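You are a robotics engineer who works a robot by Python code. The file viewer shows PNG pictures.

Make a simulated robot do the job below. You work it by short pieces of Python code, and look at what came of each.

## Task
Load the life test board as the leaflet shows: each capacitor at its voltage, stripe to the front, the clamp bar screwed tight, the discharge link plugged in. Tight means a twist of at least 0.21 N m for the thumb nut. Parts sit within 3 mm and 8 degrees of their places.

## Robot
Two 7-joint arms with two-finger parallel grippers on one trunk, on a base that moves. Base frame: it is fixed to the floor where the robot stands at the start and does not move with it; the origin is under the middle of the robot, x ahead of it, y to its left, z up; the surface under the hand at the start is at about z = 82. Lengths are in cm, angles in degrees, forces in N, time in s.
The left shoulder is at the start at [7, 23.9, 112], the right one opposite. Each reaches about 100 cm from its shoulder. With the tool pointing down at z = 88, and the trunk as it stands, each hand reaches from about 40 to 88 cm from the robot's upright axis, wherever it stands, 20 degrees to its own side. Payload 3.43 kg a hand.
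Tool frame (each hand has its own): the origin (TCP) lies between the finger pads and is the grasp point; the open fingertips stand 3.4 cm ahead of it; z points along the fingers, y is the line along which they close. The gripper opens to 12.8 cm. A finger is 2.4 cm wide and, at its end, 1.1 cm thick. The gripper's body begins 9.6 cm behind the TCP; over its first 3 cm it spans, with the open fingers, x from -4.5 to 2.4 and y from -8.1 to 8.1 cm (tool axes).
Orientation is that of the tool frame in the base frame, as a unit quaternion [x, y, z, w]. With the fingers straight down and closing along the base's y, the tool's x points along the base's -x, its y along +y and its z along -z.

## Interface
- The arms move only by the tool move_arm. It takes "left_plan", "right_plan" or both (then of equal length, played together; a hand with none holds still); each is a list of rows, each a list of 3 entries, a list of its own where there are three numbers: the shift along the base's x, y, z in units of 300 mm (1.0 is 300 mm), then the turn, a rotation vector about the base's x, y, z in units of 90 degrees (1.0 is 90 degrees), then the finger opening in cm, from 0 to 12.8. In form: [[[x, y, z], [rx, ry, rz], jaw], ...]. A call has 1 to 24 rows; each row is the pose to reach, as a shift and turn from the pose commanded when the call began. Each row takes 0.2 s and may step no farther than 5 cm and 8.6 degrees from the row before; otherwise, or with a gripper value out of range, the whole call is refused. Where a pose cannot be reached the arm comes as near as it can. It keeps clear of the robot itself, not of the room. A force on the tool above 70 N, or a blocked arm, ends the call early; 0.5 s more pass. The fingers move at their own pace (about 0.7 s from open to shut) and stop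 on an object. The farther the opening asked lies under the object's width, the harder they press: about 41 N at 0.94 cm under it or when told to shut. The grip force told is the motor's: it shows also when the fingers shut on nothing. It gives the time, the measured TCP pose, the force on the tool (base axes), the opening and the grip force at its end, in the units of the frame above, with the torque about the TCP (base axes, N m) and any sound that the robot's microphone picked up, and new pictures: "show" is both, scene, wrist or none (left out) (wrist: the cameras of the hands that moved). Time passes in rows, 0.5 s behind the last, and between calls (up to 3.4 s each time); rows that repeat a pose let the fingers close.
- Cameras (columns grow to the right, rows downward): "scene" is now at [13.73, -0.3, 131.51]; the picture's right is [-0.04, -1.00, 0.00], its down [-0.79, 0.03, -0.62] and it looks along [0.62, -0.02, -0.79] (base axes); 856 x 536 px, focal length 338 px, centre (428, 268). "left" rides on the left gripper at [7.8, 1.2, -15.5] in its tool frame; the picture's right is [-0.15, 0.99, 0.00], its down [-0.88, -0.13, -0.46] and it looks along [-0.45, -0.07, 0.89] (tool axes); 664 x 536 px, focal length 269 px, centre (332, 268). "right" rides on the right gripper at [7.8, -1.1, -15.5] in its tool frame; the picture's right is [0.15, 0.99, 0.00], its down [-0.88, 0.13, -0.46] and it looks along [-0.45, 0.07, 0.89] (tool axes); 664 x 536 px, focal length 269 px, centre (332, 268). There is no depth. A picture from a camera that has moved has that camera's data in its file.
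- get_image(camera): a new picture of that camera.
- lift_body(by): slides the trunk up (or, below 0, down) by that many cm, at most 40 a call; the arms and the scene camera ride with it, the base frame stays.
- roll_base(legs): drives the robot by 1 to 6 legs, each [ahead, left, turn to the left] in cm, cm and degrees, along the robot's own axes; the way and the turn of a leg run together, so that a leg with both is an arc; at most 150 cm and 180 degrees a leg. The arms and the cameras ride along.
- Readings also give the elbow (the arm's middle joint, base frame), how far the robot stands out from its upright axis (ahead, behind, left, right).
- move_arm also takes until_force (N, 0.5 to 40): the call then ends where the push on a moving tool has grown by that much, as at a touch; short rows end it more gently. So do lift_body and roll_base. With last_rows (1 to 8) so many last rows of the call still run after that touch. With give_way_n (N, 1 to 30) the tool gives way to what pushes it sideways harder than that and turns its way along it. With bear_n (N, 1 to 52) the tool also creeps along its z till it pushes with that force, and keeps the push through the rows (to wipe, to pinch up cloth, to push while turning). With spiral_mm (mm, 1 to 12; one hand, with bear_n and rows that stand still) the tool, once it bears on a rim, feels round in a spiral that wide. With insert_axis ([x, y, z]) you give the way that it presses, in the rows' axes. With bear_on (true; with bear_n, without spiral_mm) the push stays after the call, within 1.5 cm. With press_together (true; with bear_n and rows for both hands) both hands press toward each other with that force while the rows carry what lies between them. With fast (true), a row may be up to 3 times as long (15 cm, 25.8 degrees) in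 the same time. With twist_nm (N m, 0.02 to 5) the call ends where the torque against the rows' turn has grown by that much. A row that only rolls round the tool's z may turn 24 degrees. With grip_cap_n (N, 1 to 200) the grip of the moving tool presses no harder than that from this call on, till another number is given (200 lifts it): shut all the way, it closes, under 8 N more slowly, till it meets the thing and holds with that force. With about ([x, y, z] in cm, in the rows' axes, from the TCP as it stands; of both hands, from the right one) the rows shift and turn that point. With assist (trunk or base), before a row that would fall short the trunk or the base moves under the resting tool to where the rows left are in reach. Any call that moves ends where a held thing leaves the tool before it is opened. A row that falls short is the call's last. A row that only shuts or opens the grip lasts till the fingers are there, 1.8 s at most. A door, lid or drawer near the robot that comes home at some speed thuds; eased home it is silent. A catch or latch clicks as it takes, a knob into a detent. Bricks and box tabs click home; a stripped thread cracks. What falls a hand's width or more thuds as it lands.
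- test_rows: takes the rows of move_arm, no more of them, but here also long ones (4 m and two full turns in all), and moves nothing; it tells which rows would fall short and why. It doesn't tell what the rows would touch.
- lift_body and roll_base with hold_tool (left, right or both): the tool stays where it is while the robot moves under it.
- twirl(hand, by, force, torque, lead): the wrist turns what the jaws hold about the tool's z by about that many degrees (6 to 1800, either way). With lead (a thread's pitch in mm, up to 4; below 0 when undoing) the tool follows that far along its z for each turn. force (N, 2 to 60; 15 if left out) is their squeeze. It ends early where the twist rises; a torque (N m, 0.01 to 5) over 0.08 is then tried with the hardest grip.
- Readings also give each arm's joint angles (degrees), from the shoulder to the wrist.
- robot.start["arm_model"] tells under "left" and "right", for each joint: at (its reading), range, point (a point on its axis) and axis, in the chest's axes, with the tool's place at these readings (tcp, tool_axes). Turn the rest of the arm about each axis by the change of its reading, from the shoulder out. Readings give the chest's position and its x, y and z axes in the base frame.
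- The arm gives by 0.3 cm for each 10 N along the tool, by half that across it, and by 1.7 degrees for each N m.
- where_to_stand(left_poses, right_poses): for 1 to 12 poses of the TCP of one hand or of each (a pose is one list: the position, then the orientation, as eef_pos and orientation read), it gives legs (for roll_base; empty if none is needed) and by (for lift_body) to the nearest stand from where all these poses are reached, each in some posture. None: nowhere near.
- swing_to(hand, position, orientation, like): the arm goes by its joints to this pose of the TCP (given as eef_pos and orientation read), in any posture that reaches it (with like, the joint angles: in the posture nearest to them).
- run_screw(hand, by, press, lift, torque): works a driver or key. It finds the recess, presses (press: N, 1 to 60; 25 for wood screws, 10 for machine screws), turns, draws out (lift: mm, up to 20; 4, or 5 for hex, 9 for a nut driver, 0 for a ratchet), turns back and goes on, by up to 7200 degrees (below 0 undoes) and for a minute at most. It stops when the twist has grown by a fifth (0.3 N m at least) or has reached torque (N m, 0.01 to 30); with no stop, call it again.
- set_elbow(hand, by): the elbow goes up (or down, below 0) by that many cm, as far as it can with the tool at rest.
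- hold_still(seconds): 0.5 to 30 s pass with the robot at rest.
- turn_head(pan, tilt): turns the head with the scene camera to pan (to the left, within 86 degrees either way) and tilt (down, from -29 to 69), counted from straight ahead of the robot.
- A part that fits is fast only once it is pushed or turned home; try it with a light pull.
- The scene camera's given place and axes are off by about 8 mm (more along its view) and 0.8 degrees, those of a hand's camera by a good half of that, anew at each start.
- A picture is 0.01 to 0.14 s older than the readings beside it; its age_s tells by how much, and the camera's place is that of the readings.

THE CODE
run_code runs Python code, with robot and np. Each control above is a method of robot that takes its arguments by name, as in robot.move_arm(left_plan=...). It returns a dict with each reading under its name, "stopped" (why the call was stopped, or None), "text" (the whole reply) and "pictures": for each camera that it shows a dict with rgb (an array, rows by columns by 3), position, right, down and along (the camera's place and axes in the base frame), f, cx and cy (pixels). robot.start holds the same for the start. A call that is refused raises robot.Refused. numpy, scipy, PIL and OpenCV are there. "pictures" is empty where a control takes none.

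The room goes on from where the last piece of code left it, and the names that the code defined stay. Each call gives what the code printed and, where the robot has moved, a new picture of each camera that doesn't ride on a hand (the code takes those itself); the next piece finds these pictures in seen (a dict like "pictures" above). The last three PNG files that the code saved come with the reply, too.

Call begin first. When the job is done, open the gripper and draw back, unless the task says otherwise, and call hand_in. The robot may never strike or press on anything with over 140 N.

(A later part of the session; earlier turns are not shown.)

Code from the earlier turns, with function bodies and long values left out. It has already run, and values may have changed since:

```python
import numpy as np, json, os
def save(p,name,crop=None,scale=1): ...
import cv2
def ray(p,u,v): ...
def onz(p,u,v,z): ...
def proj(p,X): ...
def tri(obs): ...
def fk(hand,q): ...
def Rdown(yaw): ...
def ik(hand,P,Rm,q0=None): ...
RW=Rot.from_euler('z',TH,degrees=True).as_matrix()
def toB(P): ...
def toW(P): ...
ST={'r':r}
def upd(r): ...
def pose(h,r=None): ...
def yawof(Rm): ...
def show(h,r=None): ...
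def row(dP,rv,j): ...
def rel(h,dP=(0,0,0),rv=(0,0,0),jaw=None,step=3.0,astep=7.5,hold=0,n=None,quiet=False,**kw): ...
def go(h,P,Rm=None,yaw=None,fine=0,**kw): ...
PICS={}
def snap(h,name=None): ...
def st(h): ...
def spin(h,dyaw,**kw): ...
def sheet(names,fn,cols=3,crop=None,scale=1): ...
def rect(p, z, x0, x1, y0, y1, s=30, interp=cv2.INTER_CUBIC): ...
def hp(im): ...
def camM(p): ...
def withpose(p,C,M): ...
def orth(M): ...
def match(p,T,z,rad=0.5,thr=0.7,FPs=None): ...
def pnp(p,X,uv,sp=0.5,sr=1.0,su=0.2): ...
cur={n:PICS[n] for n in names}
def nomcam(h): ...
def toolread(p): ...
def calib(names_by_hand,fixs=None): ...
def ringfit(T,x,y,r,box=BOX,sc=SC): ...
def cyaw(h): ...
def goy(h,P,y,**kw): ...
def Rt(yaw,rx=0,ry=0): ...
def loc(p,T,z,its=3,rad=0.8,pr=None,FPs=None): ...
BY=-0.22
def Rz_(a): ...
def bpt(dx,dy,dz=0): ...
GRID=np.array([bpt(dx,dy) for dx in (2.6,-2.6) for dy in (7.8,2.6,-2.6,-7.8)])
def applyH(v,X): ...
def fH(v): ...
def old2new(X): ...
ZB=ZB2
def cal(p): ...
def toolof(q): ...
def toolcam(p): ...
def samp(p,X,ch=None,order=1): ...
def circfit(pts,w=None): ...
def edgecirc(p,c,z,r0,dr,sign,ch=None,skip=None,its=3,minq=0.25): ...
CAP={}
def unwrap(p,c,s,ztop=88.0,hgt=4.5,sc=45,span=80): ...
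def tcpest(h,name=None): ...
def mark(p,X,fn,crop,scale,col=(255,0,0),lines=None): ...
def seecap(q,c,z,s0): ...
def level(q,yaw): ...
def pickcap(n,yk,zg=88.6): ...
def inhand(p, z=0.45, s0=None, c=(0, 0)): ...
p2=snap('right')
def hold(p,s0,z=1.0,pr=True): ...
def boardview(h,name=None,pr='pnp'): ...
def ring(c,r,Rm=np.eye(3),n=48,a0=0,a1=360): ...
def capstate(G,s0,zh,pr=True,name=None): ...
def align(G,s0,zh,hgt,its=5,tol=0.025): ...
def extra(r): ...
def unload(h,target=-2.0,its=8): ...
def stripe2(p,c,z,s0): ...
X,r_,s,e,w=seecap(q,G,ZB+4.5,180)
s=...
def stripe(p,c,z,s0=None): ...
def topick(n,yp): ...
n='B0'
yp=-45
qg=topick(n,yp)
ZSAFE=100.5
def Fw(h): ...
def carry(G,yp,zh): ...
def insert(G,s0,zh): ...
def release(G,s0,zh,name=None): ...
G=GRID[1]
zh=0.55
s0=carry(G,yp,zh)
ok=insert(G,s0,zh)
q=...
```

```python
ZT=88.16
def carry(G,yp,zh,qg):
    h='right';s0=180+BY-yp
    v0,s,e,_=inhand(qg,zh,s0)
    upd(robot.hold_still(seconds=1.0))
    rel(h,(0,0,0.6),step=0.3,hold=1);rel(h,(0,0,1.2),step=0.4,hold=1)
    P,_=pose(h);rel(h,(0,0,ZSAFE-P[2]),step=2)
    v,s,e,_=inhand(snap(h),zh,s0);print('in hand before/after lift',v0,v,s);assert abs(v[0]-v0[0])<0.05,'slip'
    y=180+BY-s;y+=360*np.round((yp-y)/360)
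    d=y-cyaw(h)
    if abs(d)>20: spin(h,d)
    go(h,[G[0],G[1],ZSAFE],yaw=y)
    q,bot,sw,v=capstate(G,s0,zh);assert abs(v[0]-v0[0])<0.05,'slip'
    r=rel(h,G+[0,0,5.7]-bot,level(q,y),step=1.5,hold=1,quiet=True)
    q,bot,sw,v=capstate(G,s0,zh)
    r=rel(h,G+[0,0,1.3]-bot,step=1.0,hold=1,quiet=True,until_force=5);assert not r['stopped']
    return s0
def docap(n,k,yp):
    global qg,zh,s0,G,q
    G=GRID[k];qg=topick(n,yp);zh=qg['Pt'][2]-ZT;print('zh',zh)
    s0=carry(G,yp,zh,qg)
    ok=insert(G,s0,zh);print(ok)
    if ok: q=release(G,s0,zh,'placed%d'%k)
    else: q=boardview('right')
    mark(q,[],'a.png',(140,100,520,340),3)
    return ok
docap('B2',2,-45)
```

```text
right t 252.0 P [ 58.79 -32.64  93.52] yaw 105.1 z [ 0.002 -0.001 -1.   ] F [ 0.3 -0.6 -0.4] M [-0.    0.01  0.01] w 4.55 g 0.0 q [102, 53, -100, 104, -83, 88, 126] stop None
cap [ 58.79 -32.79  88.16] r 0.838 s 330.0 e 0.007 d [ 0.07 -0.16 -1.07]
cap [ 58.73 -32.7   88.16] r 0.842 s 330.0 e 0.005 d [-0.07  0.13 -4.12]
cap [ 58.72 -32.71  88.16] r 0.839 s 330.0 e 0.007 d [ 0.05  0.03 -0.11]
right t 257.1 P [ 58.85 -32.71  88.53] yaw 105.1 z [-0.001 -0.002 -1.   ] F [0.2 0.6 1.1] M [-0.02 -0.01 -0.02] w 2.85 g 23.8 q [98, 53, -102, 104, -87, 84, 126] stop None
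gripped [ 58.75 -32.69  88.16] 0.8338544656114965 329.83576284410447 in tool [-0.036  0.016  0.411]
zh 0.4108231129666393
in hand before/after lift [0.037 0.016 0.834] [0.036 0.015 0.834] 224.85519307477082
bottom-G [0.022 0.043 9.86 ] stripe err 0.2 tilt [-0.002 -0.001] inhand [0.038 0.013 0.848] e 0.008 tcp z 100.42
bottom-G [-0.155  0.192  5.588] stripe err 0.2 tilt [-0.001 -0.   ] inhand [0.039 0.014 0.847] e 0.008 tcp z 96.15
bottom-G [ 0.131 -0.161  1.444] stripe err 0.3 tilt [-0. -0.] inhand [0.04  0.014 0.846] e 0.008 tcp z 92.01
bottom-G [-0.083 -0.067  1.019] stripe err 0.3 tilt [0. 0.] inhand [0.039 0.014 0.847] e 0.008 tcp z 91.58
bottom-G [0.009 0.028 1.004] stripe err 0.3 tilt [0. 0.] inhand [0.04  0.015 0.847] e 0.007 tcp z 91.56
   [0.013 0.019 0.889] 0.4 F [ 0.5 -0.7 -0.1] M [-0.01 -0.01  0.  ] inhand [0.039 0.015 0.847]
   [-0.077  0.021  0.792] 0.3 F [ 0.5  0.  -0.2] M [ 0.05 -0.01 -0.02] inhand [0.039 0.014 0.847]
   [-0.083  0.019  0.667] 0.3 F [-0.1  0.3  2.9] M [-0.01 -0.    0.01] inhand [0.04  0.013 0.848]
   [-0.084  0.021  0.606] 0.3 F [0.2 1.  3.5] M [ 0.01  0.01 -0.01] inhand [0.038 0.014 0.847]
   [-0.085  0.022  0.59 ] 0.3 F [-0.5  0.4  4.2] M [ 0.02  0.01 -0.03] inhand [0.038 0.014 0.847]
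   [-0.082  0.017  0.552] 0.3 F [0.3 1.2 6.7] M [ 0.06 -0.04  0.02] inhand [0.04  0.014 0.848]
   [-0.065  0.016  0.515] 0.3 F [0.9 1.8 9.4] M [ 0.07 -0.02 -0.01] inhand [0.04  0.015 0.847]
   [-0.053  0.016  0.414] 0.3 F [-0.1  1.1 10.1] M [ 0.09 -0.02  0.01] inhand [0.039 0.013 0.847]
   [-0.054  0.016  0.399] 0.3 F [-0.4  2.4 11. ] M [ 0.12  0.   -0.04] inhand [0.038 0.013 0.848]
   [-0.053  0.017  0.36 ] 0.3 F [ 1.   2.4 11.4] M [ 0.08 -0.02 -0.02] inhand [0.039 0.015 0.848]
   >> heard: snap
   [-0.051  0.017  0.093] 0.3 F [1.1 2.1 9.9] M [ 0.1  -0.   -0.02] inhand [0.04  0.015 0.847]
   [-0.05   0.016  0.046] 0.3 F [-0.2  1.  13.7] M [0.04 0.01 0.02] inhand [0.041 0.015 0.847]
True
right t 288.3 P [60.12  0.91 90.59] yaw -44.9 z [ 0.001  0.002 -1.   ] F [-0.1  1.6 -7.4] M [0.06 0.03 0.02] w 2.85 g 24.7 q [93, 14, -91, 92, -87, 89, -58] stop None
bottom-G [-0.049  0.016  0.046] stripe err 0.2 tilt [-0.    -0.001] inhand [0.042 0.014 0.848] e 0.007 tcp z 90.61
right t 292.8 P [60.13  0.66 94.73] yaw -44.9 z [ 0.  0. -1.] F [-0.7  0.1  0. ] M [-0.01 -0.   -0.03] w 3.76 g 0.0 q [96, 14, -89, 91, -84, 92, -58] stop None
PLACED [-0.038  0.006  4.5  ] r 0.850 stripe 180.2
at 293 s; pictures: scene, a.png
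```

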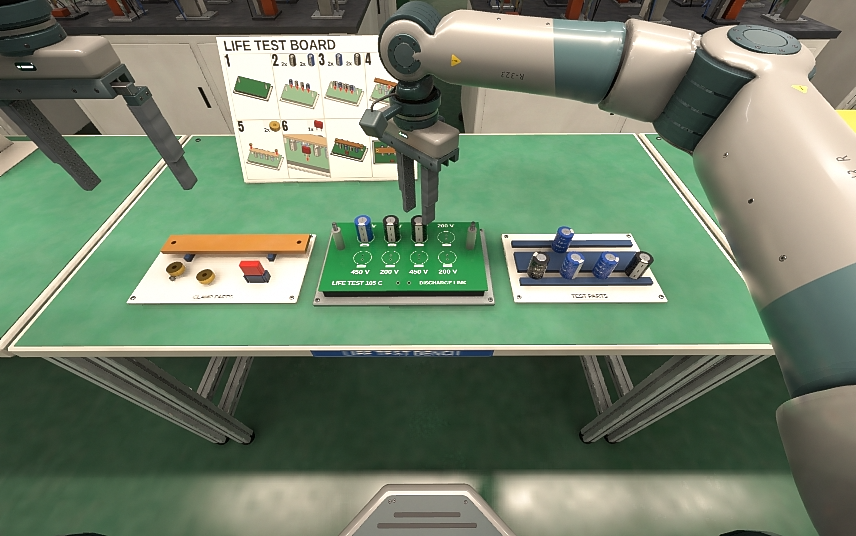

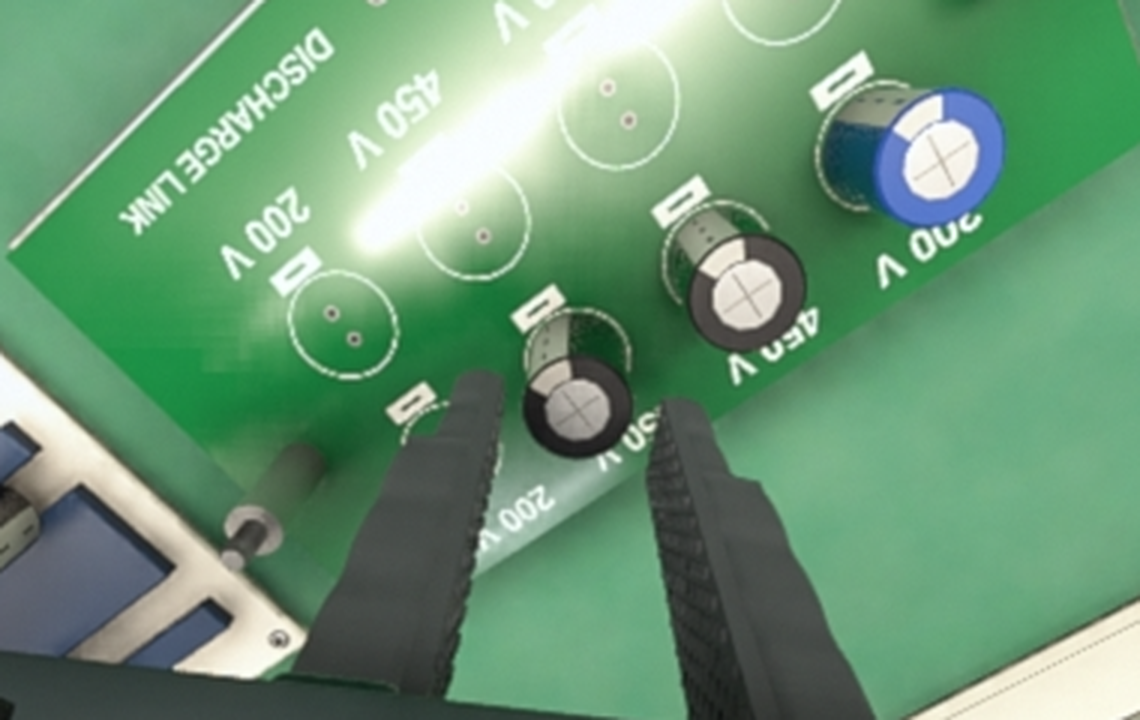

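```python
docap('B1',3,-60)
```

```text
right t 299.3 P [ 58.88 -27.06  94.12] yaw 35.1 z [ 0.004 -0.003 -1.   ] F [0.5 0.9 0.3] M [-0.03  0.02  0.  ] w 4.57 g 0.0 q [92, 47, -85, 106, -87, 96, -157] stop None
cap [ 58.82 -26.75  88.16] r 0.838 s 275.2 e 0.007 d [ 0.03  0.22 -1.61]
cap [ 58.82 -26.65  88.16] r 0.840 s 275.2 e 0.007 d [ 0.03 -0.04 -3.81]
cap [ 58.77 -26.69  88.16] r 0.839 s 275.2 e 0.007 d [-0.24 -0.09  0.  ]
right t 304.5 P [ 58.65 -26.76  88.6 ] yaw 35.2 z [-0.004  0.003 -1.   ] F [-0.3 -0.5 -1. ] M [ 0.02 -0.    0.01] w 2.86 g 27.6 q [87, 47, -86, 106, -91, 92, -157] stop None
gripped [ 58.64 -26.67  88.16] 0.8380804583818326 274.76367688481736 in tool [-0.065  0.027  0.404]
zh 0.40424110931095925
in hand before/after lift [0.064 0.027 0.838] [0.065 0.028 0.838] 239.62070718113603
bottom-G [ 0.189 -0.082  9.928] stripe err 0.1 tilt [-0.005 -0.005] inhand [0.065 0.019 0.839] e 0.004 tcp z 100.48
bottom-G [-0.136  0.301  5.554] stripe err 0.1 tilt [ 0.004 -0.003] inhand [0.068 0.019 0.84 ] e 0.007 tcp z 96.11
bottom-G [ 0.112 -0.125  1.266] stripe err 0.0 tilt [ 0.005 -0.004] inhand [0.067 0.018 0.839] e 0.005 tcp z 91.82
bottom-G [-0.016 -0.017  1.157] stripe err 0.1 tilt [-0.004  0.007] inhand [0.065 0.019 0.839] e 0.005 tcp z 91.71
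   [-0.128 -0.015  1.052] 0.1 F [-0.1  0.2 -1. ] M [0.01 0.02 0.03] inhand [0.067 0.018 0.841]
   [-0.017  0.066  0.843] 0.1 F [ 0.4 -0.7 -0.6] M [ 0.02 -0.01 -0.01] inhand [0.068 0.017 0.84 ]
   [-0.103  0.01   0.74 ] 0.0 F [0.4 2.1 0.7] M [ 0.06 -0.    0.02] inhand [0.068 0.018 0.841]
   [-0.112  0.01   0.613] -0.0 F [-0.6  1.6  2.2] M [ 0.06 -0.    0.04] inhand [0.068 0.017 0.84 ]
   [-0.111  0.009  0.58 ] 0.1 F [0.3 2.3 4.6] M [ 0.1   0.02 -0.01] inhand [0.067 0.018 0.84 ]
   [-0.079  0.009  0.549] 0.1 F [-0.7  2.2  6.3] M [0.17 0.07 0.06] inhand [0.067 0.017 0.84 ]
   [-0.065  0.011  0.523] 0.1 F [-0.6  2.2  7.7] M [ 0.12 -0.02  0.01] inhand [0.066 0.018 0.839]
   [-0.05   0.009  0.492] 0.1 F [-0.1  3.   9.7] M [ 0.07 -0.02  0.02] inhand [0.068 0.018 0.84 ]
   [-0.03   0.008  0.382] 0.1 F [-0.4  3.3  9.6] M [0.12 0.02 0.03] inhand [0.069 0.019 0.839]
   [-0.034  0.009  0.38 ] 0.1 F [ 0.6  2.8 10.1] M [0.08 0.   0.01] inhand [0.066 0.017 0.839]
   [-0.031  0.005  0.303] 0.1 F [-0.8  3.6 13.1] M [0.17 0.01 0.01] inhand [0.068 0.018 0.839]
   >> heard: snap
   [-0.025  0.007 -0.004] 0.1 F [ 0.6  2.6 10.5] M [0.13 0.04 0.01] inhand [0.068 0.018 0.839]
   [-0.025  0.007 -0.005] 0.1 F [ 0.6  2.7 12.3] M [0.13 0.06 0.03] inhand [0.067 0.018 0.839]
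   [-0.026  0.006 -0.007] 0.0 F [ 2.1 -0.5 14.4] M [0.11 0.01 0.06] inhand [0.069 0.018 0.839]
True
right t 334.3 P [59.94 -4.45 90.68] yaw -59.7 z [ 0.01  -0.006 -1.   ] F [ 5.2  1.2 -3.3] M [ 0.11 -0.19  0.04] w 2.86 g 27.6 q [94, 20, -92, 97, -87, 89, -44] stop None
bottom-G [-0.029  0.005 -0.   ] stripe err -0.0 tilt [-0.009  0.004] inhand [0.069 0.019 0.839] e 0.007 tcp z 90.55
right t 337.9 P [59.89 -4.55 94.57] yaw -59.6 z [-0.    -0.006 -1.   ] F [-0.3  0.2  0.3] M [-0.03 -0.02 -0.02] w 3.83 g 0.0 q [96, 20, -90, 96, -84, 92, -45] stop None
PLACED [-0.067  0.007  4.5  ] r 0.842 stripe 180.1
at 338 s; pictures: scene, a.png
```

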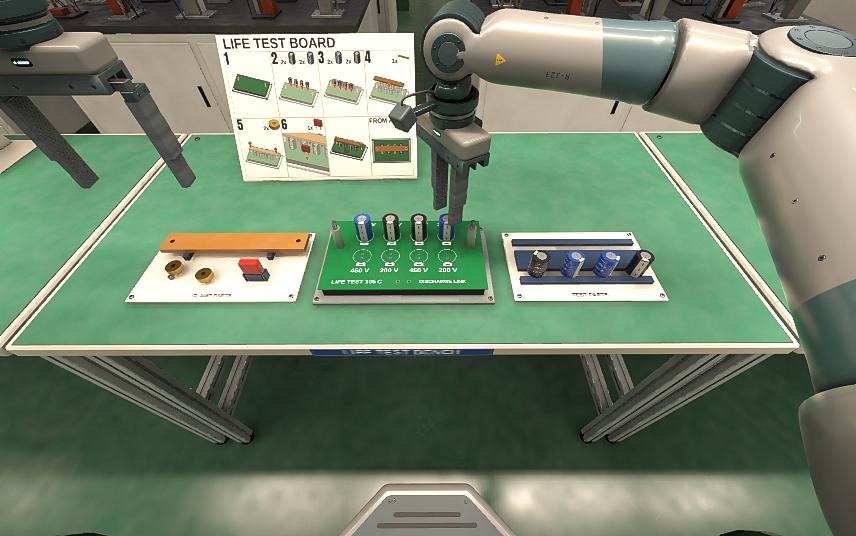

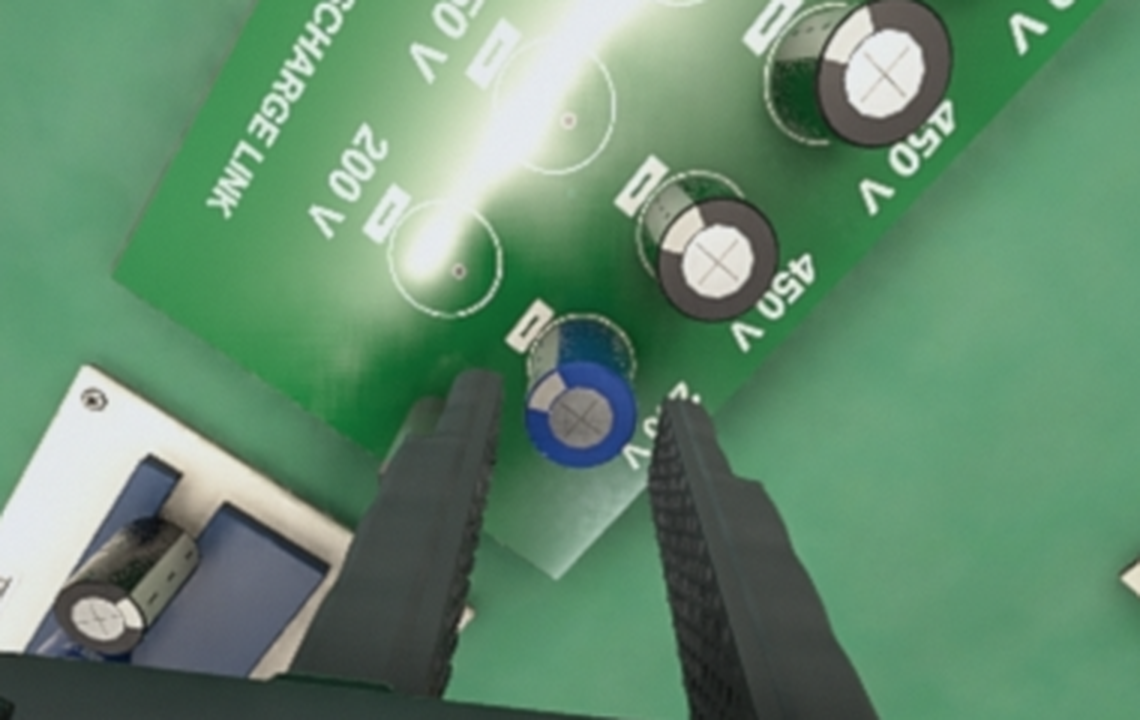

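```python
docap('F0',4,-45);boardview('right');
```

```text
right t 344.2 P [ 52.46 -20.52  93.77] yaw -174.6 z [ 0.003 -0.004 -1.   ] F [ 0.3 -0.4 -0.6] M [ 0.    0.   -0.03] w 4.63 g 0.0 q [103, 44, -98, 118, -81, 87, 67] stop None
cap [ 52.5  -20.63  88.16] r 0.852 s 49.7 e 0.006 d [ 0.08 -0.18 -1.26]
cap [ 52.51 -20.63  88.16] r 0.853 s 50.1 e 0.008 d [ 0.09  0.14 -4.01]
cap [ 52.51 -20.66  88.16] r 0.846 s 49.9 e 0.005 d [ 0.04 -0.07 -0.  ]
right t 350.6 P [ 52.66 -20.6   88.66] yaw -174.4 z [ 0.    -0.002 -1.   ] F [-0.2 -0.6  2.9] M [0.01 0.   0.01] w 2.88 g 27.9 q [98, 44, -101, 118, -87, 83, 68] stop None
gripped [ 52.54 -20.62  88.16] 0.8478302134423394 49.82978954692826 in tool [-0.09   0.018  0.472]
zh 0.4723715199911993
in hand before/after lift [0.09  0.018 0.848] [0.089 0.018 0.849] 224.28240698481062
bottom-G [ 0.132 -0.046 10.064] stripe err 0.3 tilt [ 0.002 -0.003] inhand [0.09  0.015 0.847] e 0.007 tcp z 100.69
bottom-G [-0.118 -0.005  5.719] stripe err 0.2 tilt [-0.004  0.006] inhand [0.092 0.016 0.849] e 0.007 tcp z 96.34
bottom-G [-0.037  0.089  1.201] stripe err 0.3 tilt [-0.004  0.007] inhand [0.092 0.018 0.848] e 0.008 tcp z 91.82
bottom-G [-0.052 -0.018  0.948] stripe err 0.2 tilt [ 0.005 -0.001] inhand [0.092 0.016 0.849] e 0.007 tcp z 91.57
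bottom-G [-0.049 -0.022  1.065] stripe err 0.2 tilt [ 0.006 -0.001] inhand [0.093 0.018 0.849] e 0.008 tcp z 91.69
bottom-G [ 0.071 -0.04   1.063] stripe err 0.2 tilt [ 0.006 -0.   ] inhand [0.092 0.017 0.848] e 0.008 tcp z 91.69
bottom-G [-0.049  0.058  1.074] stripe err 0.3 tilt [ 0.005 -0.002] inhand [0.092 0.017 0.849] e 0.007 tcp z 91.70
bottom-G [-0.048 -0.042  1.035] stripe err 0.2 tilt [ 0.005 -0.001] inhand [0.092 0.016 0.849] e 0.008 tcp z 91.66
   [ 0.062 -0.044  0.833] 0.2 F [ 0.6 -0.6  0. ] M [-0.02  0.   -0.01] inhand [0.092 0.017 0.85 ]
   [-0.037  0.012  0.836] 0.1 F [-0.8  0.4 -0.3] M [ 0.07 -0.    0.03] inhand [0.094 0.019 0.848]
   [-0.001  0.003  0.705] 0.2 F [-1.4  1.6  0.9] M [ 0.15  0.01 -0.02] inhand [0.092 0.017 0.85 ]
   [0.    0.002 0.666] 0.1 F [-0.4  2.9  1.9] M [ 0.14 -0.    0.02] inhand [0.091 0.017 0.849]
   [-0.026  0.001  0.55 ] 0.1 F [2.1 2.  4.8] M [ 0.18 -0.12  0.01] inhand [0.091 0.018 0.849]
   [-0.026  0.004  0.508] 0.2 F [-0.1  1.   7.5] M [ 0.05  0.04 -0.01] inhand [0.094 0.017 0.849]
   [-0.021  0.006  0.413] 0.2 F [-1.7  0.7  9.5] M [0.01 0.01 0.03] inhand [0.093 0.018 0.848]
   [-0.021  0.008  0.388] 0.2 F [ 0.3 -0.2 10.1] M [0.03 0.02 0.  ] inhand [0.093 0.019 0.848]
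   [-0.021  0.011  0.316] 0.2 F [-0.2 -1.9 13.3] M [-0.15  0.07  0.01] inhand [0.092 0.015 0.849]
   >> heard: snap
   [-0.01   0.011  0.055] 0.2 F [-0.2 -0.1  9.5] M [-0.03  0.01  0.03] inhand [0.093 0.017 0.848]
   [-0.009  0.01   0.021] 0.2 F [-0.5 -0.4 10.3] M [-0.03  0.    0.03] inhand [0.093 0.016 0.848]
   [-0.009  0.012  0.02 ] 0.2 F [-1.9  0.  13.4] M [-0.06 -0.01 -0.02] inhand [0.092 0.017 0.848]
True
right t 381.9 P [54.91 11.2  90.66] yaw -44.5 z [-0.003  0.003 -1.   ] F [ 0.9  2.7 -2.5] M [ 0.06 -0.07  0.  ] w 2.88 g 27.7 q [95, 2, -92, 89, -85, 88, -49] stop None
bottom-G [-0.012  0.01   0.019] stripe err 0.3 tilt [ 0.002 -0.003] inhand [0.091 0.018 0.849] e 0.008 tcp z 90.64
right t 385.6 P [54.91 11.16 94.64] yaw -44.5 z [-0.004  0.001 -1.   ] F [0.2 0.6 0.4] M [0.02 0.01 0.  ] w 3.74 g 0.1 q [98, 2, -90, 89, -82, 90, -49] stop None
PLACED [ 0.006 -0.008  4.5  ] r 0.852 stripe 180.1
pnp 17 0.05
  tool by board [54.85 11.12 94.7 ] yaw -44.43 [-0.004  0.003] vs readings [ 0.01 -0.09  0.02]
at 386 s; pictures: scene, a.png
```

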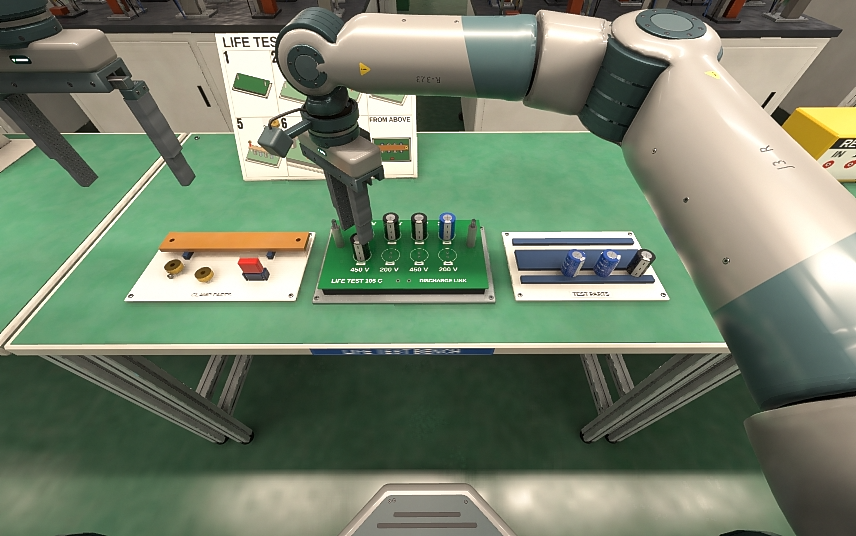

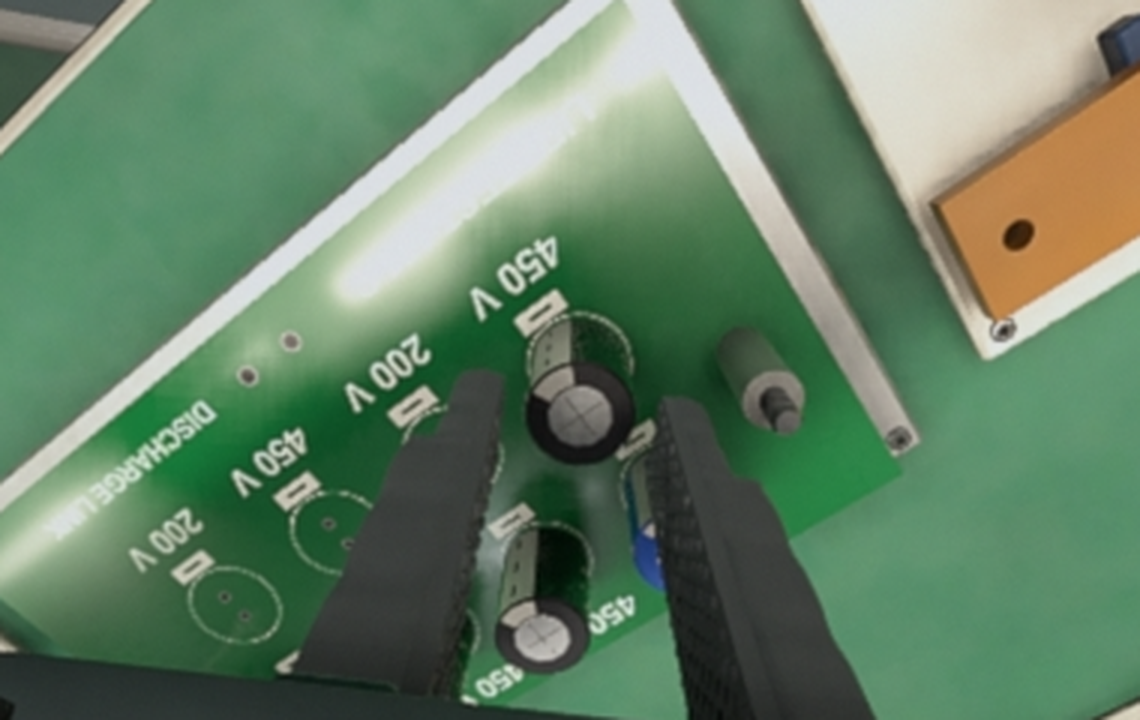

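```python
docap('F1',5,-45);boardview('right');
```

```text
right t 392.8 P [ 52.18 -26.5   93.8 ] yaw -10.1 z [ 0.002  0.002 -1.   ] F [ 0.4 -0.3 -1. ] M [ 0.02 -0.01 -0.02] w 4.58 g 0.1 q [93, 52, -85, 118, -85, 96, -103] stop None
cap [ 52.49 -26.62  88.16] r 0.850 s 214.9 e 0.004 d [ 0.4  -0.12 -1.39]
cap [ 52.44 -26.65  88.16] r 0.843 s 214.8 e 0.004 d [-0.05  0.05 -3.75]
cap [ 52.48 -26.63  88.16] r 0.843 s 214.7 e 0.008 d [-0.04 -0.02 -0.13]
right t 397.9 P [ 52.52 -26.57  88.64] yaw -10.5 z [-0.002 -0.    -1.   ] F [-0.9  0.1  0.9] M [ 0.    0.   -0.06] w 2.85 g 27.1 q [89, 52, -88, 118, -90, 92, -104] stop None
gripped [ 52.45 -26.5   88.16] 0.8455979869974074 214.89917757885857 in tool [-0.022  0.021  0.473]
zh 0.4735145606147171
in hand before/after lift [0.023 0.021 0.846] [0.023 0.022 0.844] 225.2733398292084
bottom-G [0.417 0.181 9.659] stripe err 0.1 tilt [ 0.003 -0.007] inhand [0.022 0.021 0.843] e 0.008 tcp z 100.28
bottom-G [-0.317 -0.281  5.789] stripe err 0.0 tilt [-0.004  0.004] inhand [0.024 0.02  0.844] e 0.008 tcp z 96.41
bottom-G [0.022 0.086 1.399] stripe err 0.1 tilt [-0.004  0.003] inhand [0.024 0.021 0.844] e 0.007 tcp z 92.02
bottom-G [ 0.053 -0.036  1.042] stripe err 0.0 tilt [-0.004  0.003] inhand [0.026 0.021 0.845] e 0.008 tcp z 91.67
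bottom-G [ 0.042 -0.026  1.041] stripe err 0.0 tilt [-0.004  0.003] inhand [0.024 0.021 0.844] e 0.008 tcp z 91.66
bottom-G [-0.059 -0.028  1.037] stripe err 0.0 tilt [-0.005  0.003] inhand [0.025 0.021 0.844] e 0.008 tcp z 91.66
bottom-G [-0.048  0.053  1.024] stripe err -0.0 tilt [-0.004  0.003] inhand [0.027 0.022 0.844] e 0.007 tcp z 91.65
bottom-G [ 0.05  -0.042  1.109] stripe err 0.0 tilt [-0.005  0.003] inhand [0.024 0.02  0.844] e 0.008 tcp z 91.73
   [-0.113  0.019  0.879] 0.1 F [ 0.2 -0.3 -0.1] M [-0.01 -0.04  0.03] inhand [0.023 0.022 0.844]
   [-0.008 -0.001  0.765] -0.0 F [ 0.3  1.2 -0.2] M [ 0.02  0.01 -0.03] inhand [0.024 0.022 0.844]
   [-0.007 -0.004  0.617] 0.1 F [ 1.  -0.6  1.7] M [0.04 0.02 0.01] inhand [0.023 0.022 0.846]
   [-0.011 -0.005  0.601] 0.1 F [ 0.5 -0.6  2.2] M [0.02 0.03 0.  ] inhand [0.023 0.022 0.845]
   [-0.009 -0.007  0.539] 0.0 F [-0.2  1.6  3.8] M [ 0.04  0.01 -0.01] inhand [0.024 0.022 0.845]
   [-0.008 -0.005  0.485] 0.0 F [-0.4 -2.   6.2] M [-0.12  0.03  0.01] inhand [0.024 0.02  0.844]
   [-0.003 -0.004  0.41 ] 0.1 F [-0.3 -1.   7. ] M [-0.05 -0.    0.03] inhand [0.024 0.022 0.844]
   [ 0.001 -0.006  0.305] 0.0 F [-1.6 -1.3 11.3] M [-0.02  0.07 -0.01] inhand [0.023 0.02  0.845]
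   [ 0.005 -0.004  0.259] 0.1 F [-0.  -2.9 13.4] M [-0.17 -0.01  0.02] inhand [0.024 0.02  0.844]
   >> heard: snap
   [ 0.031 -0.003  0.069] 0.1 F [-1.5 -2.7 11. ] M [-0.15  0.12 -0.02] inhand [0.024 0.019 0.844]
   [ 0.028 -0.005 -0.037] 0.1 F [-0.6 -0.7 11.7] M [-0.07  0.02  0.01] inhand [0.023 0.02  0.845]
   [ 0.029 -0.004 -0.036] 0.1 F [-0.2 -0.8 13.3] M [-0.04 -0.02  0.  ] inhand [0.023 0.022 0.844]
True
right t 429.0 P [55.08  6.03 90.52] yaw -45.8 z [-0.005 -0.003 -1.   ] F [-2.  -2.1 -3. ] M [-0.04 -0.04  0.01] w 2.85 g 27.4 q [94, 9, -91, 96, -86, 89, -48] stop None
bottom-G [ 0.029 -0.004 -0.035] stripe err 0.1 tilt [0.004 0.001] inhand [0.024 0.02  0.844] e 0.008 tcp z 90.59
right t 432.6 P [55.    5.81 94.4 ] yaw -45.7 z [-0.003 -0.005 -1.   ] F [-0.6  0.2 -0.1] M [-0.02 -0.01  0.01] w 3.78 g 0.1 q [96, 9, -89, 95, -84, 91, -48] stop None
PLACED [0.013 0.004 4.5  ] r 0.841 stripe 180.3
pnp 14 0.05
  tool by board [54.93  5.9  94.46] yaw -45.63 [-0.002 -0.002] vs readings [-0.   -0.04 -0.01]
at 433 s; pictures: scene, a.png
```

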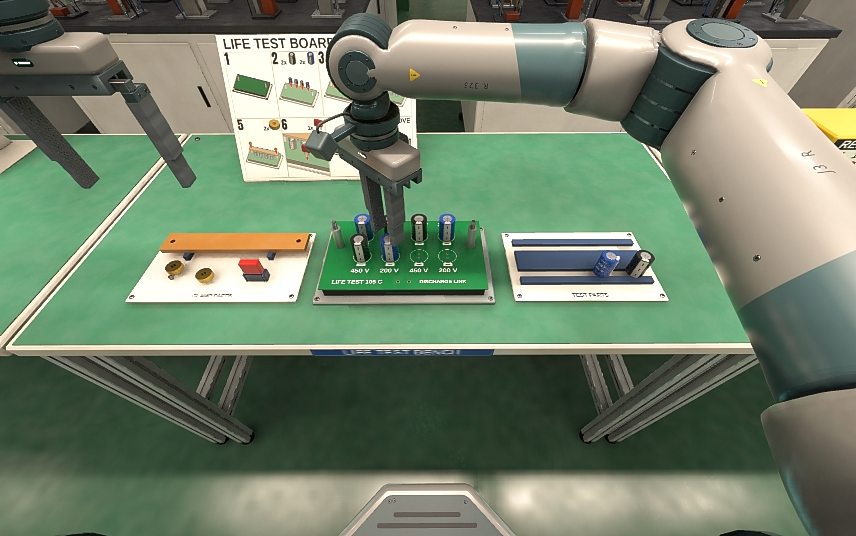

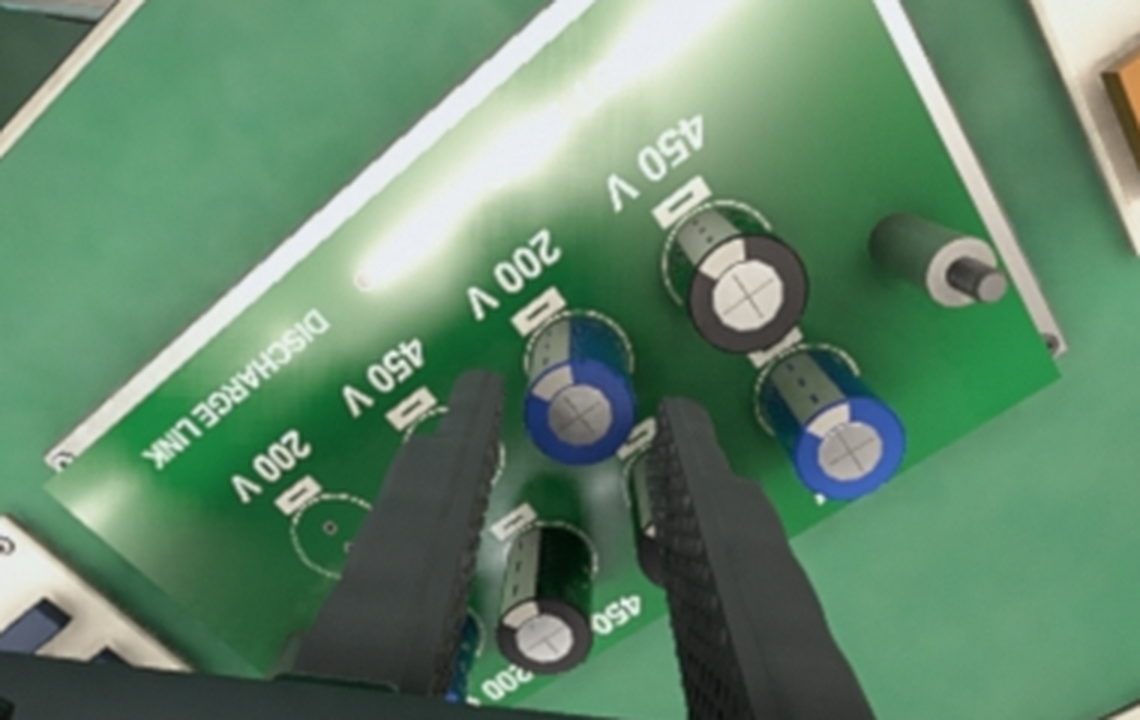

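```python
docap('F3',6,-45);boardview('right');
```

```text
right t 440.1 P [ 52.21 -38.7   93.8 ] yaw -69.7 z [ 0.  0. -1.] F [-0.1  0.5 -0.6] M [0.   0.   0.01] w 4.58 g 0.0 q [97, 65, -89, 114, -85, 95, -62] stop None
cap [ 52.41 -38.67  88.16] r 0.843 s 154.9 e 0.008 d [ 0.13  0.02 -1.37]
cap [ 52.39 -38.55  88.16] r 0.844 s 154.9 e 0.008 d [-0.07  0.05 -3.89]
cap [ 52.45 -38.62  88.16] r 0.841 s 154.8 e 0.007 d [ 0.12 -0.15  0.03]
right t 445.7 P [ 52.44 -38.6   88.58] yaw -69.5 z [-0.004  0.002 -1.   ] F [ 1.  -0.1  0.1] M [ 0.02 -0.01  0.02] w 2.87 g 24.2 q [91, 65, -91, 114, -89, 90, -62] stop None
gripped [ 52.39 -38.51  88.16] 0.8384307065254386 154.8922941596677 in tool [0.104 0.004 0.428]
zh 0.4279721938827379
in hand before/after lift [-0.105  0.003  0.84 ] [-0.105  0.005  0.841] 224.36380722999434
bottom-G [-0.216  0.068  9.853] stripe err -0.1 tilt [ 0.003 -0.001] inhand [-0.095  0.011  0.849] e 0.005 tcp z 100.43
bottom-G [0.025 0.07  5.742] stripe err 0.3 tilt [-0.003  0.001] inhand [-0.096  0.009  0.85 ] e 0.007 tcp z 96.32
bottom-G [-0.034  0.028  1.336] stripe err 0.3 tilt [-0.007  0.001] inhand [-0.094  0.011  0.849] e 0.005 tcp z 91.91
bottom-G [ 0.048 -0.088  1.114] stripe err 0.3 tilt [0.004 0.001] inhand [-0.095  0.01   0.85 ] e 0.007 tcp z 91.69
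bottom-G [-0.057  0.02   1.01 ] stripe err 0.4 tilt [0.004 0.001] inhand [-0.096  0.011  0.849] e 0.007 tcp z 91.59
bottom-G [0.034 0.004 1.098] stripe err 0.4 tilt [0.004 0.001] inhand [-0.095  0.011  0.85 ] e 0.007 tcp z 91.68
   [0.044 0.072 0.933] 0.3 F [ 0.   0.  -0.3] M [0.01 0.   0.02] inhand [-0.095  0.01   0.849]
   [0.044 0.065 0.822] 0.3 F [-1.2  0.3 -0.5] M [0.01 0.   0.02] inhand [-0.097  0.011  0.85 ]
   [0.054 0.013 0.685] 0.3 F [-0.5  1.6  1.9] M [ 0.01 -0.02 -0.01] inhand [-0.097  0.011  0.85 ]
   [0.054 0.014 0.608] 0.4 F [0.2 0.5 3.6] M [0.05 0.   0.01] inhand [-0.097  0.012  0.85 ]
   [0.049 0.012 0.594] 0.4 F [-0.6  1.6  6.9] M [0.09 0.01 0.  ] inhand [-0.097  0.012  0.849]
   [0.041 0.013 0.582] 0.4 F [-0.1  2.4  9.1] M [ 0.11  0.04 -0.01] inhand [-0.097  0.012  0.85 ]
   [0.021 0.015 0.542] 0.5 F [-2.1 -0.2 10.8] M [-0.02  0.14 -0.01] inhand [-0.097  0.01   0.85 ]
   [0.    0.016 0.498] 0.5 F [-3.3  1.2 10.2] M [ 0.04  0.16 -0.01] inhand [-0.097  0.011  0.85 ]
   [-0.011  0.017  0.347] 0.5 F [-2.  -0.9 13.1] M [ 0.02  0.15 -0.04] inhand [-0.097  0.012  0.849]
   >> heard: snap
   [-0.011  0.017  0.075] 0.5 F [-2.3 -1.4 10.2] M [-0.03  0.14 -0.04] inhand [-0.097  0.011  0.849]
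   [-0.012  0.014  0.027] 0.5 F [-2.1  1.9 12.5] M [ 0.09  0.06 -0.01] inhand [-0.095  0.012  0.849]
   [-0.011  0.014  0.026] 0.4 F [-2.9  2.2 16.2] M [0.06 0.09 0.01] inhand [-0.096  0.013  0.85 ]
True
right t 475.6 P [55.01  0.68 90.6 ] yaw -44.3 z [-0.008  0.    -1.   ] F [-3.3  0.3 -3.9] M [0.09 0.09 0.  ] w 2.87 g 23.4 q [93, 16, -91, 101, -87, 90, -51] stop None
bottom-G [-0.008  0.015  0.029] stripe err 0.4 tilt [ 0.008 -0.001] inhand [-0.095  0.013  0.85 ] e 0.005 tcp z 90.61
right t 479.2 P [55.12  0.45 94.62] yaw -44.3 z [-0.002  0.    -1.   ] F [-0.4  1.  -0.7] M [0.   0.   0.01] w 3.75 g 0.1 q [97, 16, -89, 101, -84, 91, -51] stop None
PLACED [ 0.032 -0.006  4.5  ] r 0.851 stripe 180.4
pnp 14 0.04
  tool by board [55.07  0.51 94.64] yaw -44.19 [0.    0.001] vs readings [ 0.01 -0.   -0.01]
at 479 s; pictures: scene, a.png
```

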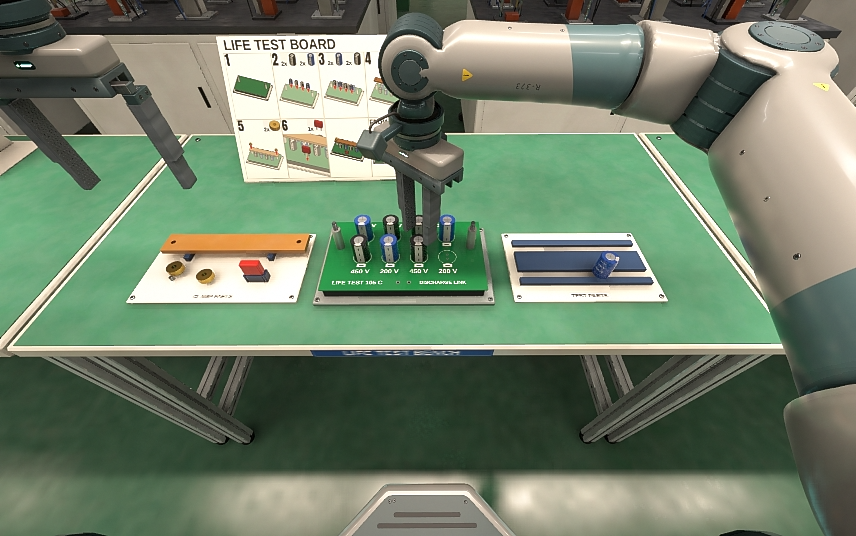

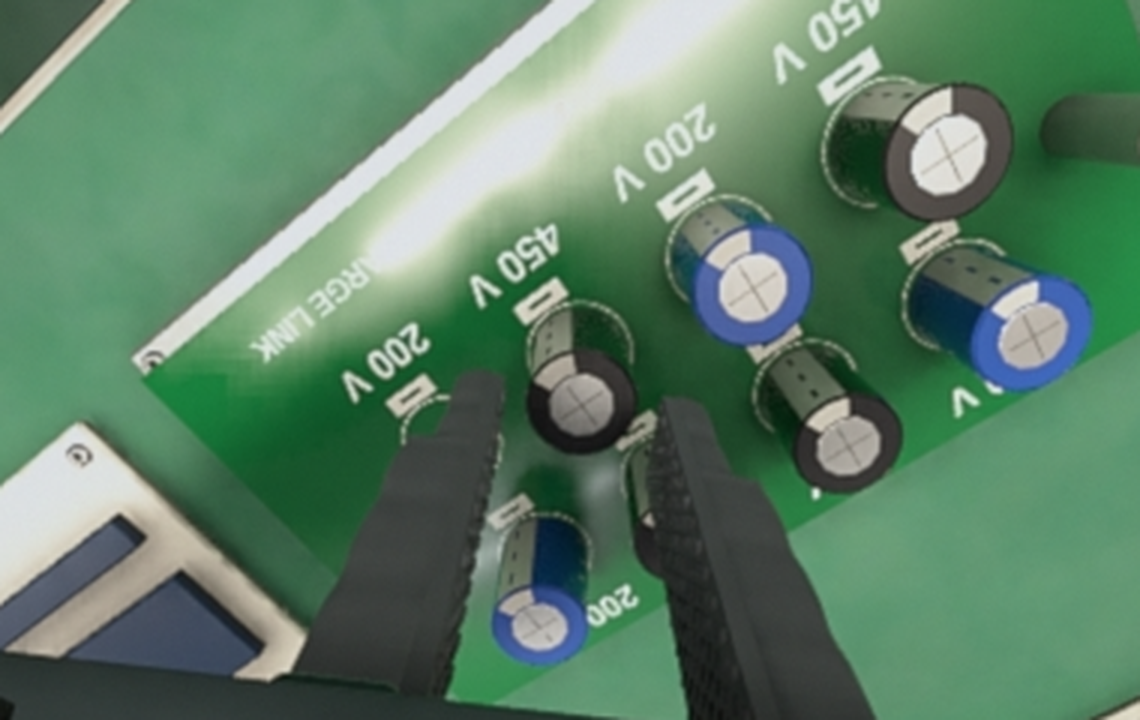

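```python
docap('F2',7,-45);boardview('right');
```

```text
right t 485.8 P [ 52.48 -32.6   93.95] yaw 14.8 z [ 0.001 -0.002 -1.   ] F [-0.4  0.1  0.2] M [-0.04  0.01  0.01] w 4.6 g 0.1 q [93, 59, -84, 116, -85, 97, -137] stop None
cap [ 52.42 -32.5   88.16] r 0.843 s 240.1 e 0.008 d [-0.04  0.07 -1.44]
cap [ 52.38 -32.53  88.16] r 0.841 s 240.1 e 0.008 d [ 0.07  0.06 -3.99]
cap [ 52.47 -32.66  88.16] r 0.842 s 239.9 e 0.007 d [-0.04 -0.09 -0.04]
right t 491.2 P [ 52.52 -32.66  88.6 ] yaw 15.1 z [-0.006 -0.002 -1.   ] F [ 0.4 -0.3 -0.8] M [ 0.01 -0.02  0.02] w 2.86 g 27.1 q [87, 59, -86, 117, -90, 92, -137] stop None
gripped [ 52.44 -32.59  88.16] 0.8448335492869331 239.91071074098 in tool [-0.027  0.021  0.401]
zh 0.40136474188959426
in hand before/after lift [0.028 0.02  0.845] [0.021 0.02  0.845] 224.97290283943045
bottom-G [ 0.179 -0.022  9.867] stripe err -0.2 tilt [0.006 0.002] inhand [0.026 0.02  0.846] e 0.005 tcp z 100.42
bottom-G [0.246 0.189 5.837] stripe err -0.2 tilt [-0.002  0.002] inhand [0.027 0.02  0.846] e 0.007 tcp z 96.39
bottom-G [-0.171  0.066  1.217] stripe err -0.1 tilt [-0.002  0.003] inhand [0.027 0.019 0.846] e 0.008 tcp z 91.77
bottom-G [-0.077 -0.062  1.037] stripe err -0.1 tilt [-0.003  0.002] inhand [0.025 0.019 0.847] e 0.008 tcp z 91.59
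bottom-G [-0.068  0.024  1.021] stripe err -0.2 tilt [-0.003  0.002] inhand [0.026 0.02  0.847] e 0.008 tcp z 91.57
bottom-G [0.033 0.015 1.121] stripe err -0.1 tilt [-0.003  0.002] inhand [0.025 0.02  0.846] e 0.008 tcp z 91.67
   [0.134 0.002 1.018] -0.2 F [-0.5 -0.4 -0.5] M [-0.01 -0.01 -0.01] inhand [0.028 0.02  0.846]
   [ 0.029 -0.006  0.914] -0.2 F [ 0.3  1.1 -0.8] M [-0.02  0.   -0.01] inhand [0.026 0.019 0.846]
   [0.023 0.011 0.756] -0.2 F [-0.6 -0.6  0. ] M [-0.05 -0.04 -0.02] inhand [0.028 0.02  0.847]
   [-0.056  0.008  0.683] -0.2 F [0.3 0.4 1.6] M [ 0.01 -0.05 -0.01] inhand [0.027 0.019 0.845]
   [-0.028  0.008  0.631] -0.1 F [-1.5 -0.5  2.4] M [-0.01  0.06  0.  ] inhand [0.027 0.02  0.847]
   [-0.024  0.007  0.532] -0.1 F [-0.4  0.6  4.8] M [-0.03  0.    0.02] inhand [0.027 0.019 0.847]
   [-0.023  0.008  0.514] -0.1 F [-0.7  0.7  6.6] M [-0.02  0.04  0.03] inhand [0.026 0.02  0.845]
   [-0.015  0.009  0.395] -0.1 F [-1.4  0.   8.1] M [-0.01 -0.    0.03] inhand [0.026 0.019 0.846]
   [-0.007  0.01   0.312] -0.1 F [-0.8  0.3 11.1] M [-0.02  0.01  0.06] inhand [0.026 0.02  0.845]
   >> heard: snap
   [-0.018  0.009  0.066] -0.1 F [0.2 0.5 9.8] M [-0.07 -0.05  0.04] inhand [0.026 0.019 0.847]
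   [-0.021  0.007  0.032] -0.1 F [0.2 0.8 9.4] M [ 0.02 -0.04  0.02] inhand [0.026 0.02  0.847]
   [-0.024  0.007 -0.009] -0.1 F [ 0.8  1.6 11.9] M [ 0.06 -0.04  0.02] inhand [0.026 0.02  0.846]
   [-0.023  0.006 -0.016] -0.1 F [ 1.9 -0.3 16.7] M [-0.01  0.06  0.02] inhand [0.027 0.019 0.847]
True
right t 521.8 P [54.89 -4.48 90.5 ] yaw -45.3 z [ 0.002 -0.001 -1.   ] F [-0.7  0.6 -6.7] M [ 0.02 -0.01  0.04] w 2.86 g 26.9 q [94, 22, -91, 106, -87, 89, -51] stop None
bottom-G [-0.023  0.009 -0.02 ] stripe err 0.0 tilt [-0.002  0.001] inhand [0.024 0.02  0.848] e 0.008 tcp z 90.53
right t 525.8 P [54.85 -4.33 94.68] yaw -45.3 z [ 0.004 -0.001 -1.   ] F [ 0.  -0.4  0. ] M [0.01 0.02 0.02] w 3.75 g 0.0 q [97, 22, -89, 106, -83, 92, -51] stop None
PLACED [-0.048  0.005  4.5  ] r 0.848 stripe 180.0
pnp 13 0.06
  tool by board [54.83 -4.37 94.67] yaw -45.32 [ 0.004 -0.003] vs readings [ 0.01 -0.01  0.01]
at 526 s; pictures: scene, a.png
```

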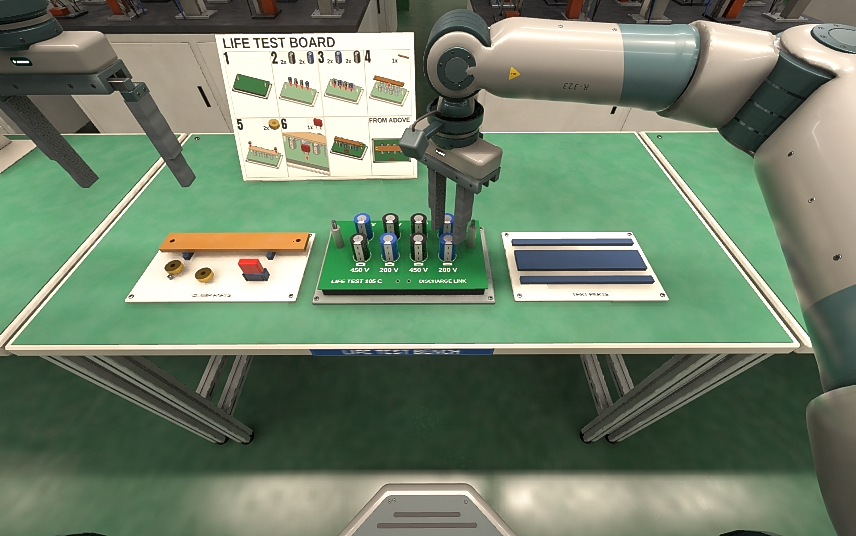

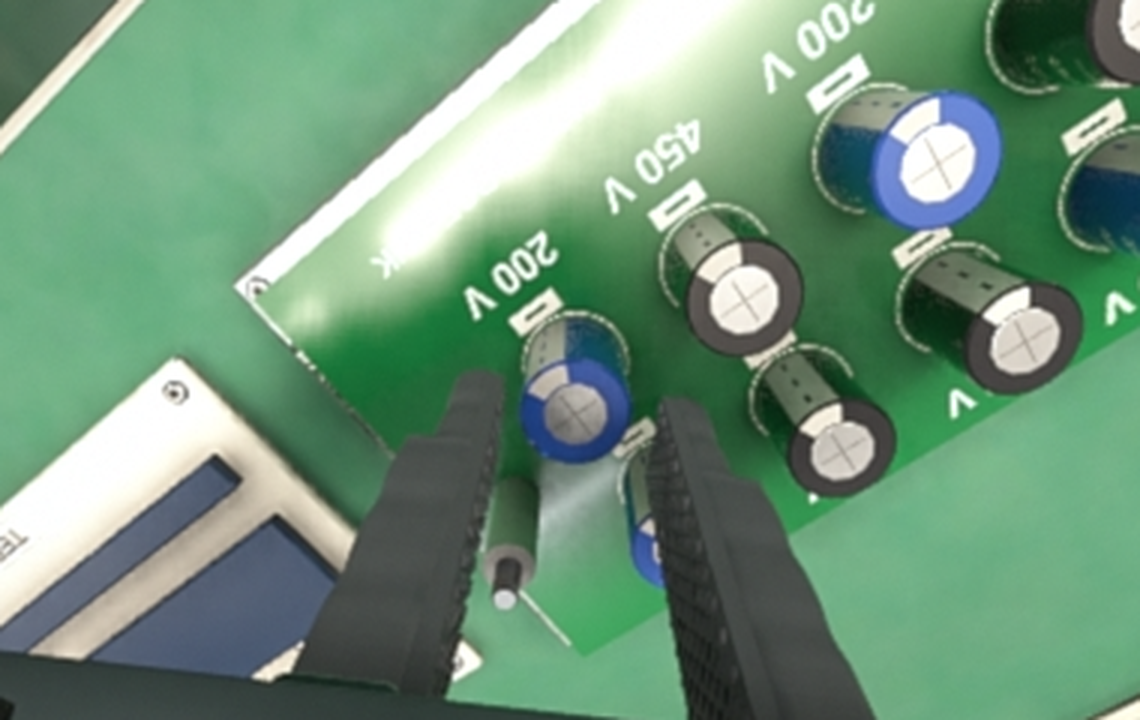

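```python
rel('right',(0,0,6),jaw=12.8,quiet=True)
goy('right',[62,3,100],-180,hold=1,quiet=True)
go('right',[60,3,97],Rt(-180,0,20),hold=1,quiet=True);show('right');qb=boardview('right','back')
tiles=[dict(rgb=unwrap(qb,GRID[k],180+sg,ztop=ZB+4.5,span=60)) for sg in (125,-125) for k in range(8)]
sheet(tiles,'a.png',cols=8)
go('right',[58,3,102],Rt(-180),quiet=True)
goy('right',[56,-32,104],-90,quiet=True)
PB=(55,60,13,18);PB2=(55,60,-11.2,-6.2)
vs=['RB0','RB2','RB3','RB5','RB6','LB1','LB4','LB6']
sheet([dict(rgb=rect(cur[n],z,*B,44)) for B in (PB,PB2) for z in (90.15,92.2) for n in vs],'b.png',cols=8)
LC=[cal(PICS['LC%d'%i]) for i in range(5)]
print('bar hole L',tri([(LC[0],655/1.5,300/1.5),(LC[3],(1300-996)/1.5,(831-570)/1.5),(LC[4],540/1.5,(1328-1140)/1.5),(LC[1],(1455-996)/1.5,442/1.5)]))
print('bar hole R',tri([(LC[0],287/1.5,356/1.5),(LC[3],(1706-996)/1.5,(762-570)/1.5),(LC[2],402/1.5,(757-570)/1.5),(LC[1],(1360-996)/1.5,20/1.5)]))
print('nut L',tri([(LC[0],611/1.5,208/1.5),(LC[3],(1369-996)/1.5,(910-570)/1.5),(LC[4],450/1.5,(1388-1140)/1.5),(LC[1],(1525-996)/1.5,399/1.5)]))
print('nut R',tri([(LC[0],500/1.5,191/1.5),(LC[3],(1465-996)/1.5,(920-570)/1.5),(LC[4],442/1.5,(1491-1140)/1.5),(LC[1],(1543-996)/1.5,310/1.5)]))
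print('link',tri([(LC[0],324/1.5,223/1.5),(LC[2],549/1.5,(853-570)/1.5),(LC[1],(1532-996)/1.5,135/1.5)]))
save(seen['scene'],'c.png',(120,215,350,315),8)
```

```text
right t 532.4 P [60.07  3.15 97.49] yaw -179.9 z [-0.342 -0.003 -0.94 ] F [ 0.2 -0.7 -0.4] M [ 0.    0.02 -0.01] w 12.82 g 0.1 q [101, 6, -96, 68, -61, 98, 63] stop None
pnp 8 0.06
  tool by board [60.09  3.17 97.34] yaw -179.81 [-0.34  -0.004] vs readings [ 0.01  0.   -0.1 ]
bar hole L (array([59.862, 48.486, 85.075]), [array([-0.6, -0.3]), array([-0. ,  0.4]), array([-0.6, -0.3]), array([-1. ,  0.2])])
bar hole R (array([59.733, 24.097, 85.012]), [array([-0.3, -0.4]), array([-0.8,  0.2]), array([0.1, 0.3]), array([-1.1, -1.1])])
nut L (array([54.166, 46.095, 84.338]), [array([-0.4, -0.3]), array([-0.3,  0.1]), array([-0.3, -0.1]), array([-0.5,  0.1])])
nut R (array([52.277, 39.727, 84.336]), [array([-0.4, -0.1]), array([-0.1,  0.9]), array([-0.1, -0.4]), array([-1. , -0.2])])
link (array([52.283, 30.237, 87.257]), [array([-0.3, -1.4]), array([0.1, 0.5]), array([-1.5, -0.6])])
at 539 s; pictures: scene, a.png, b.png, c.png
```

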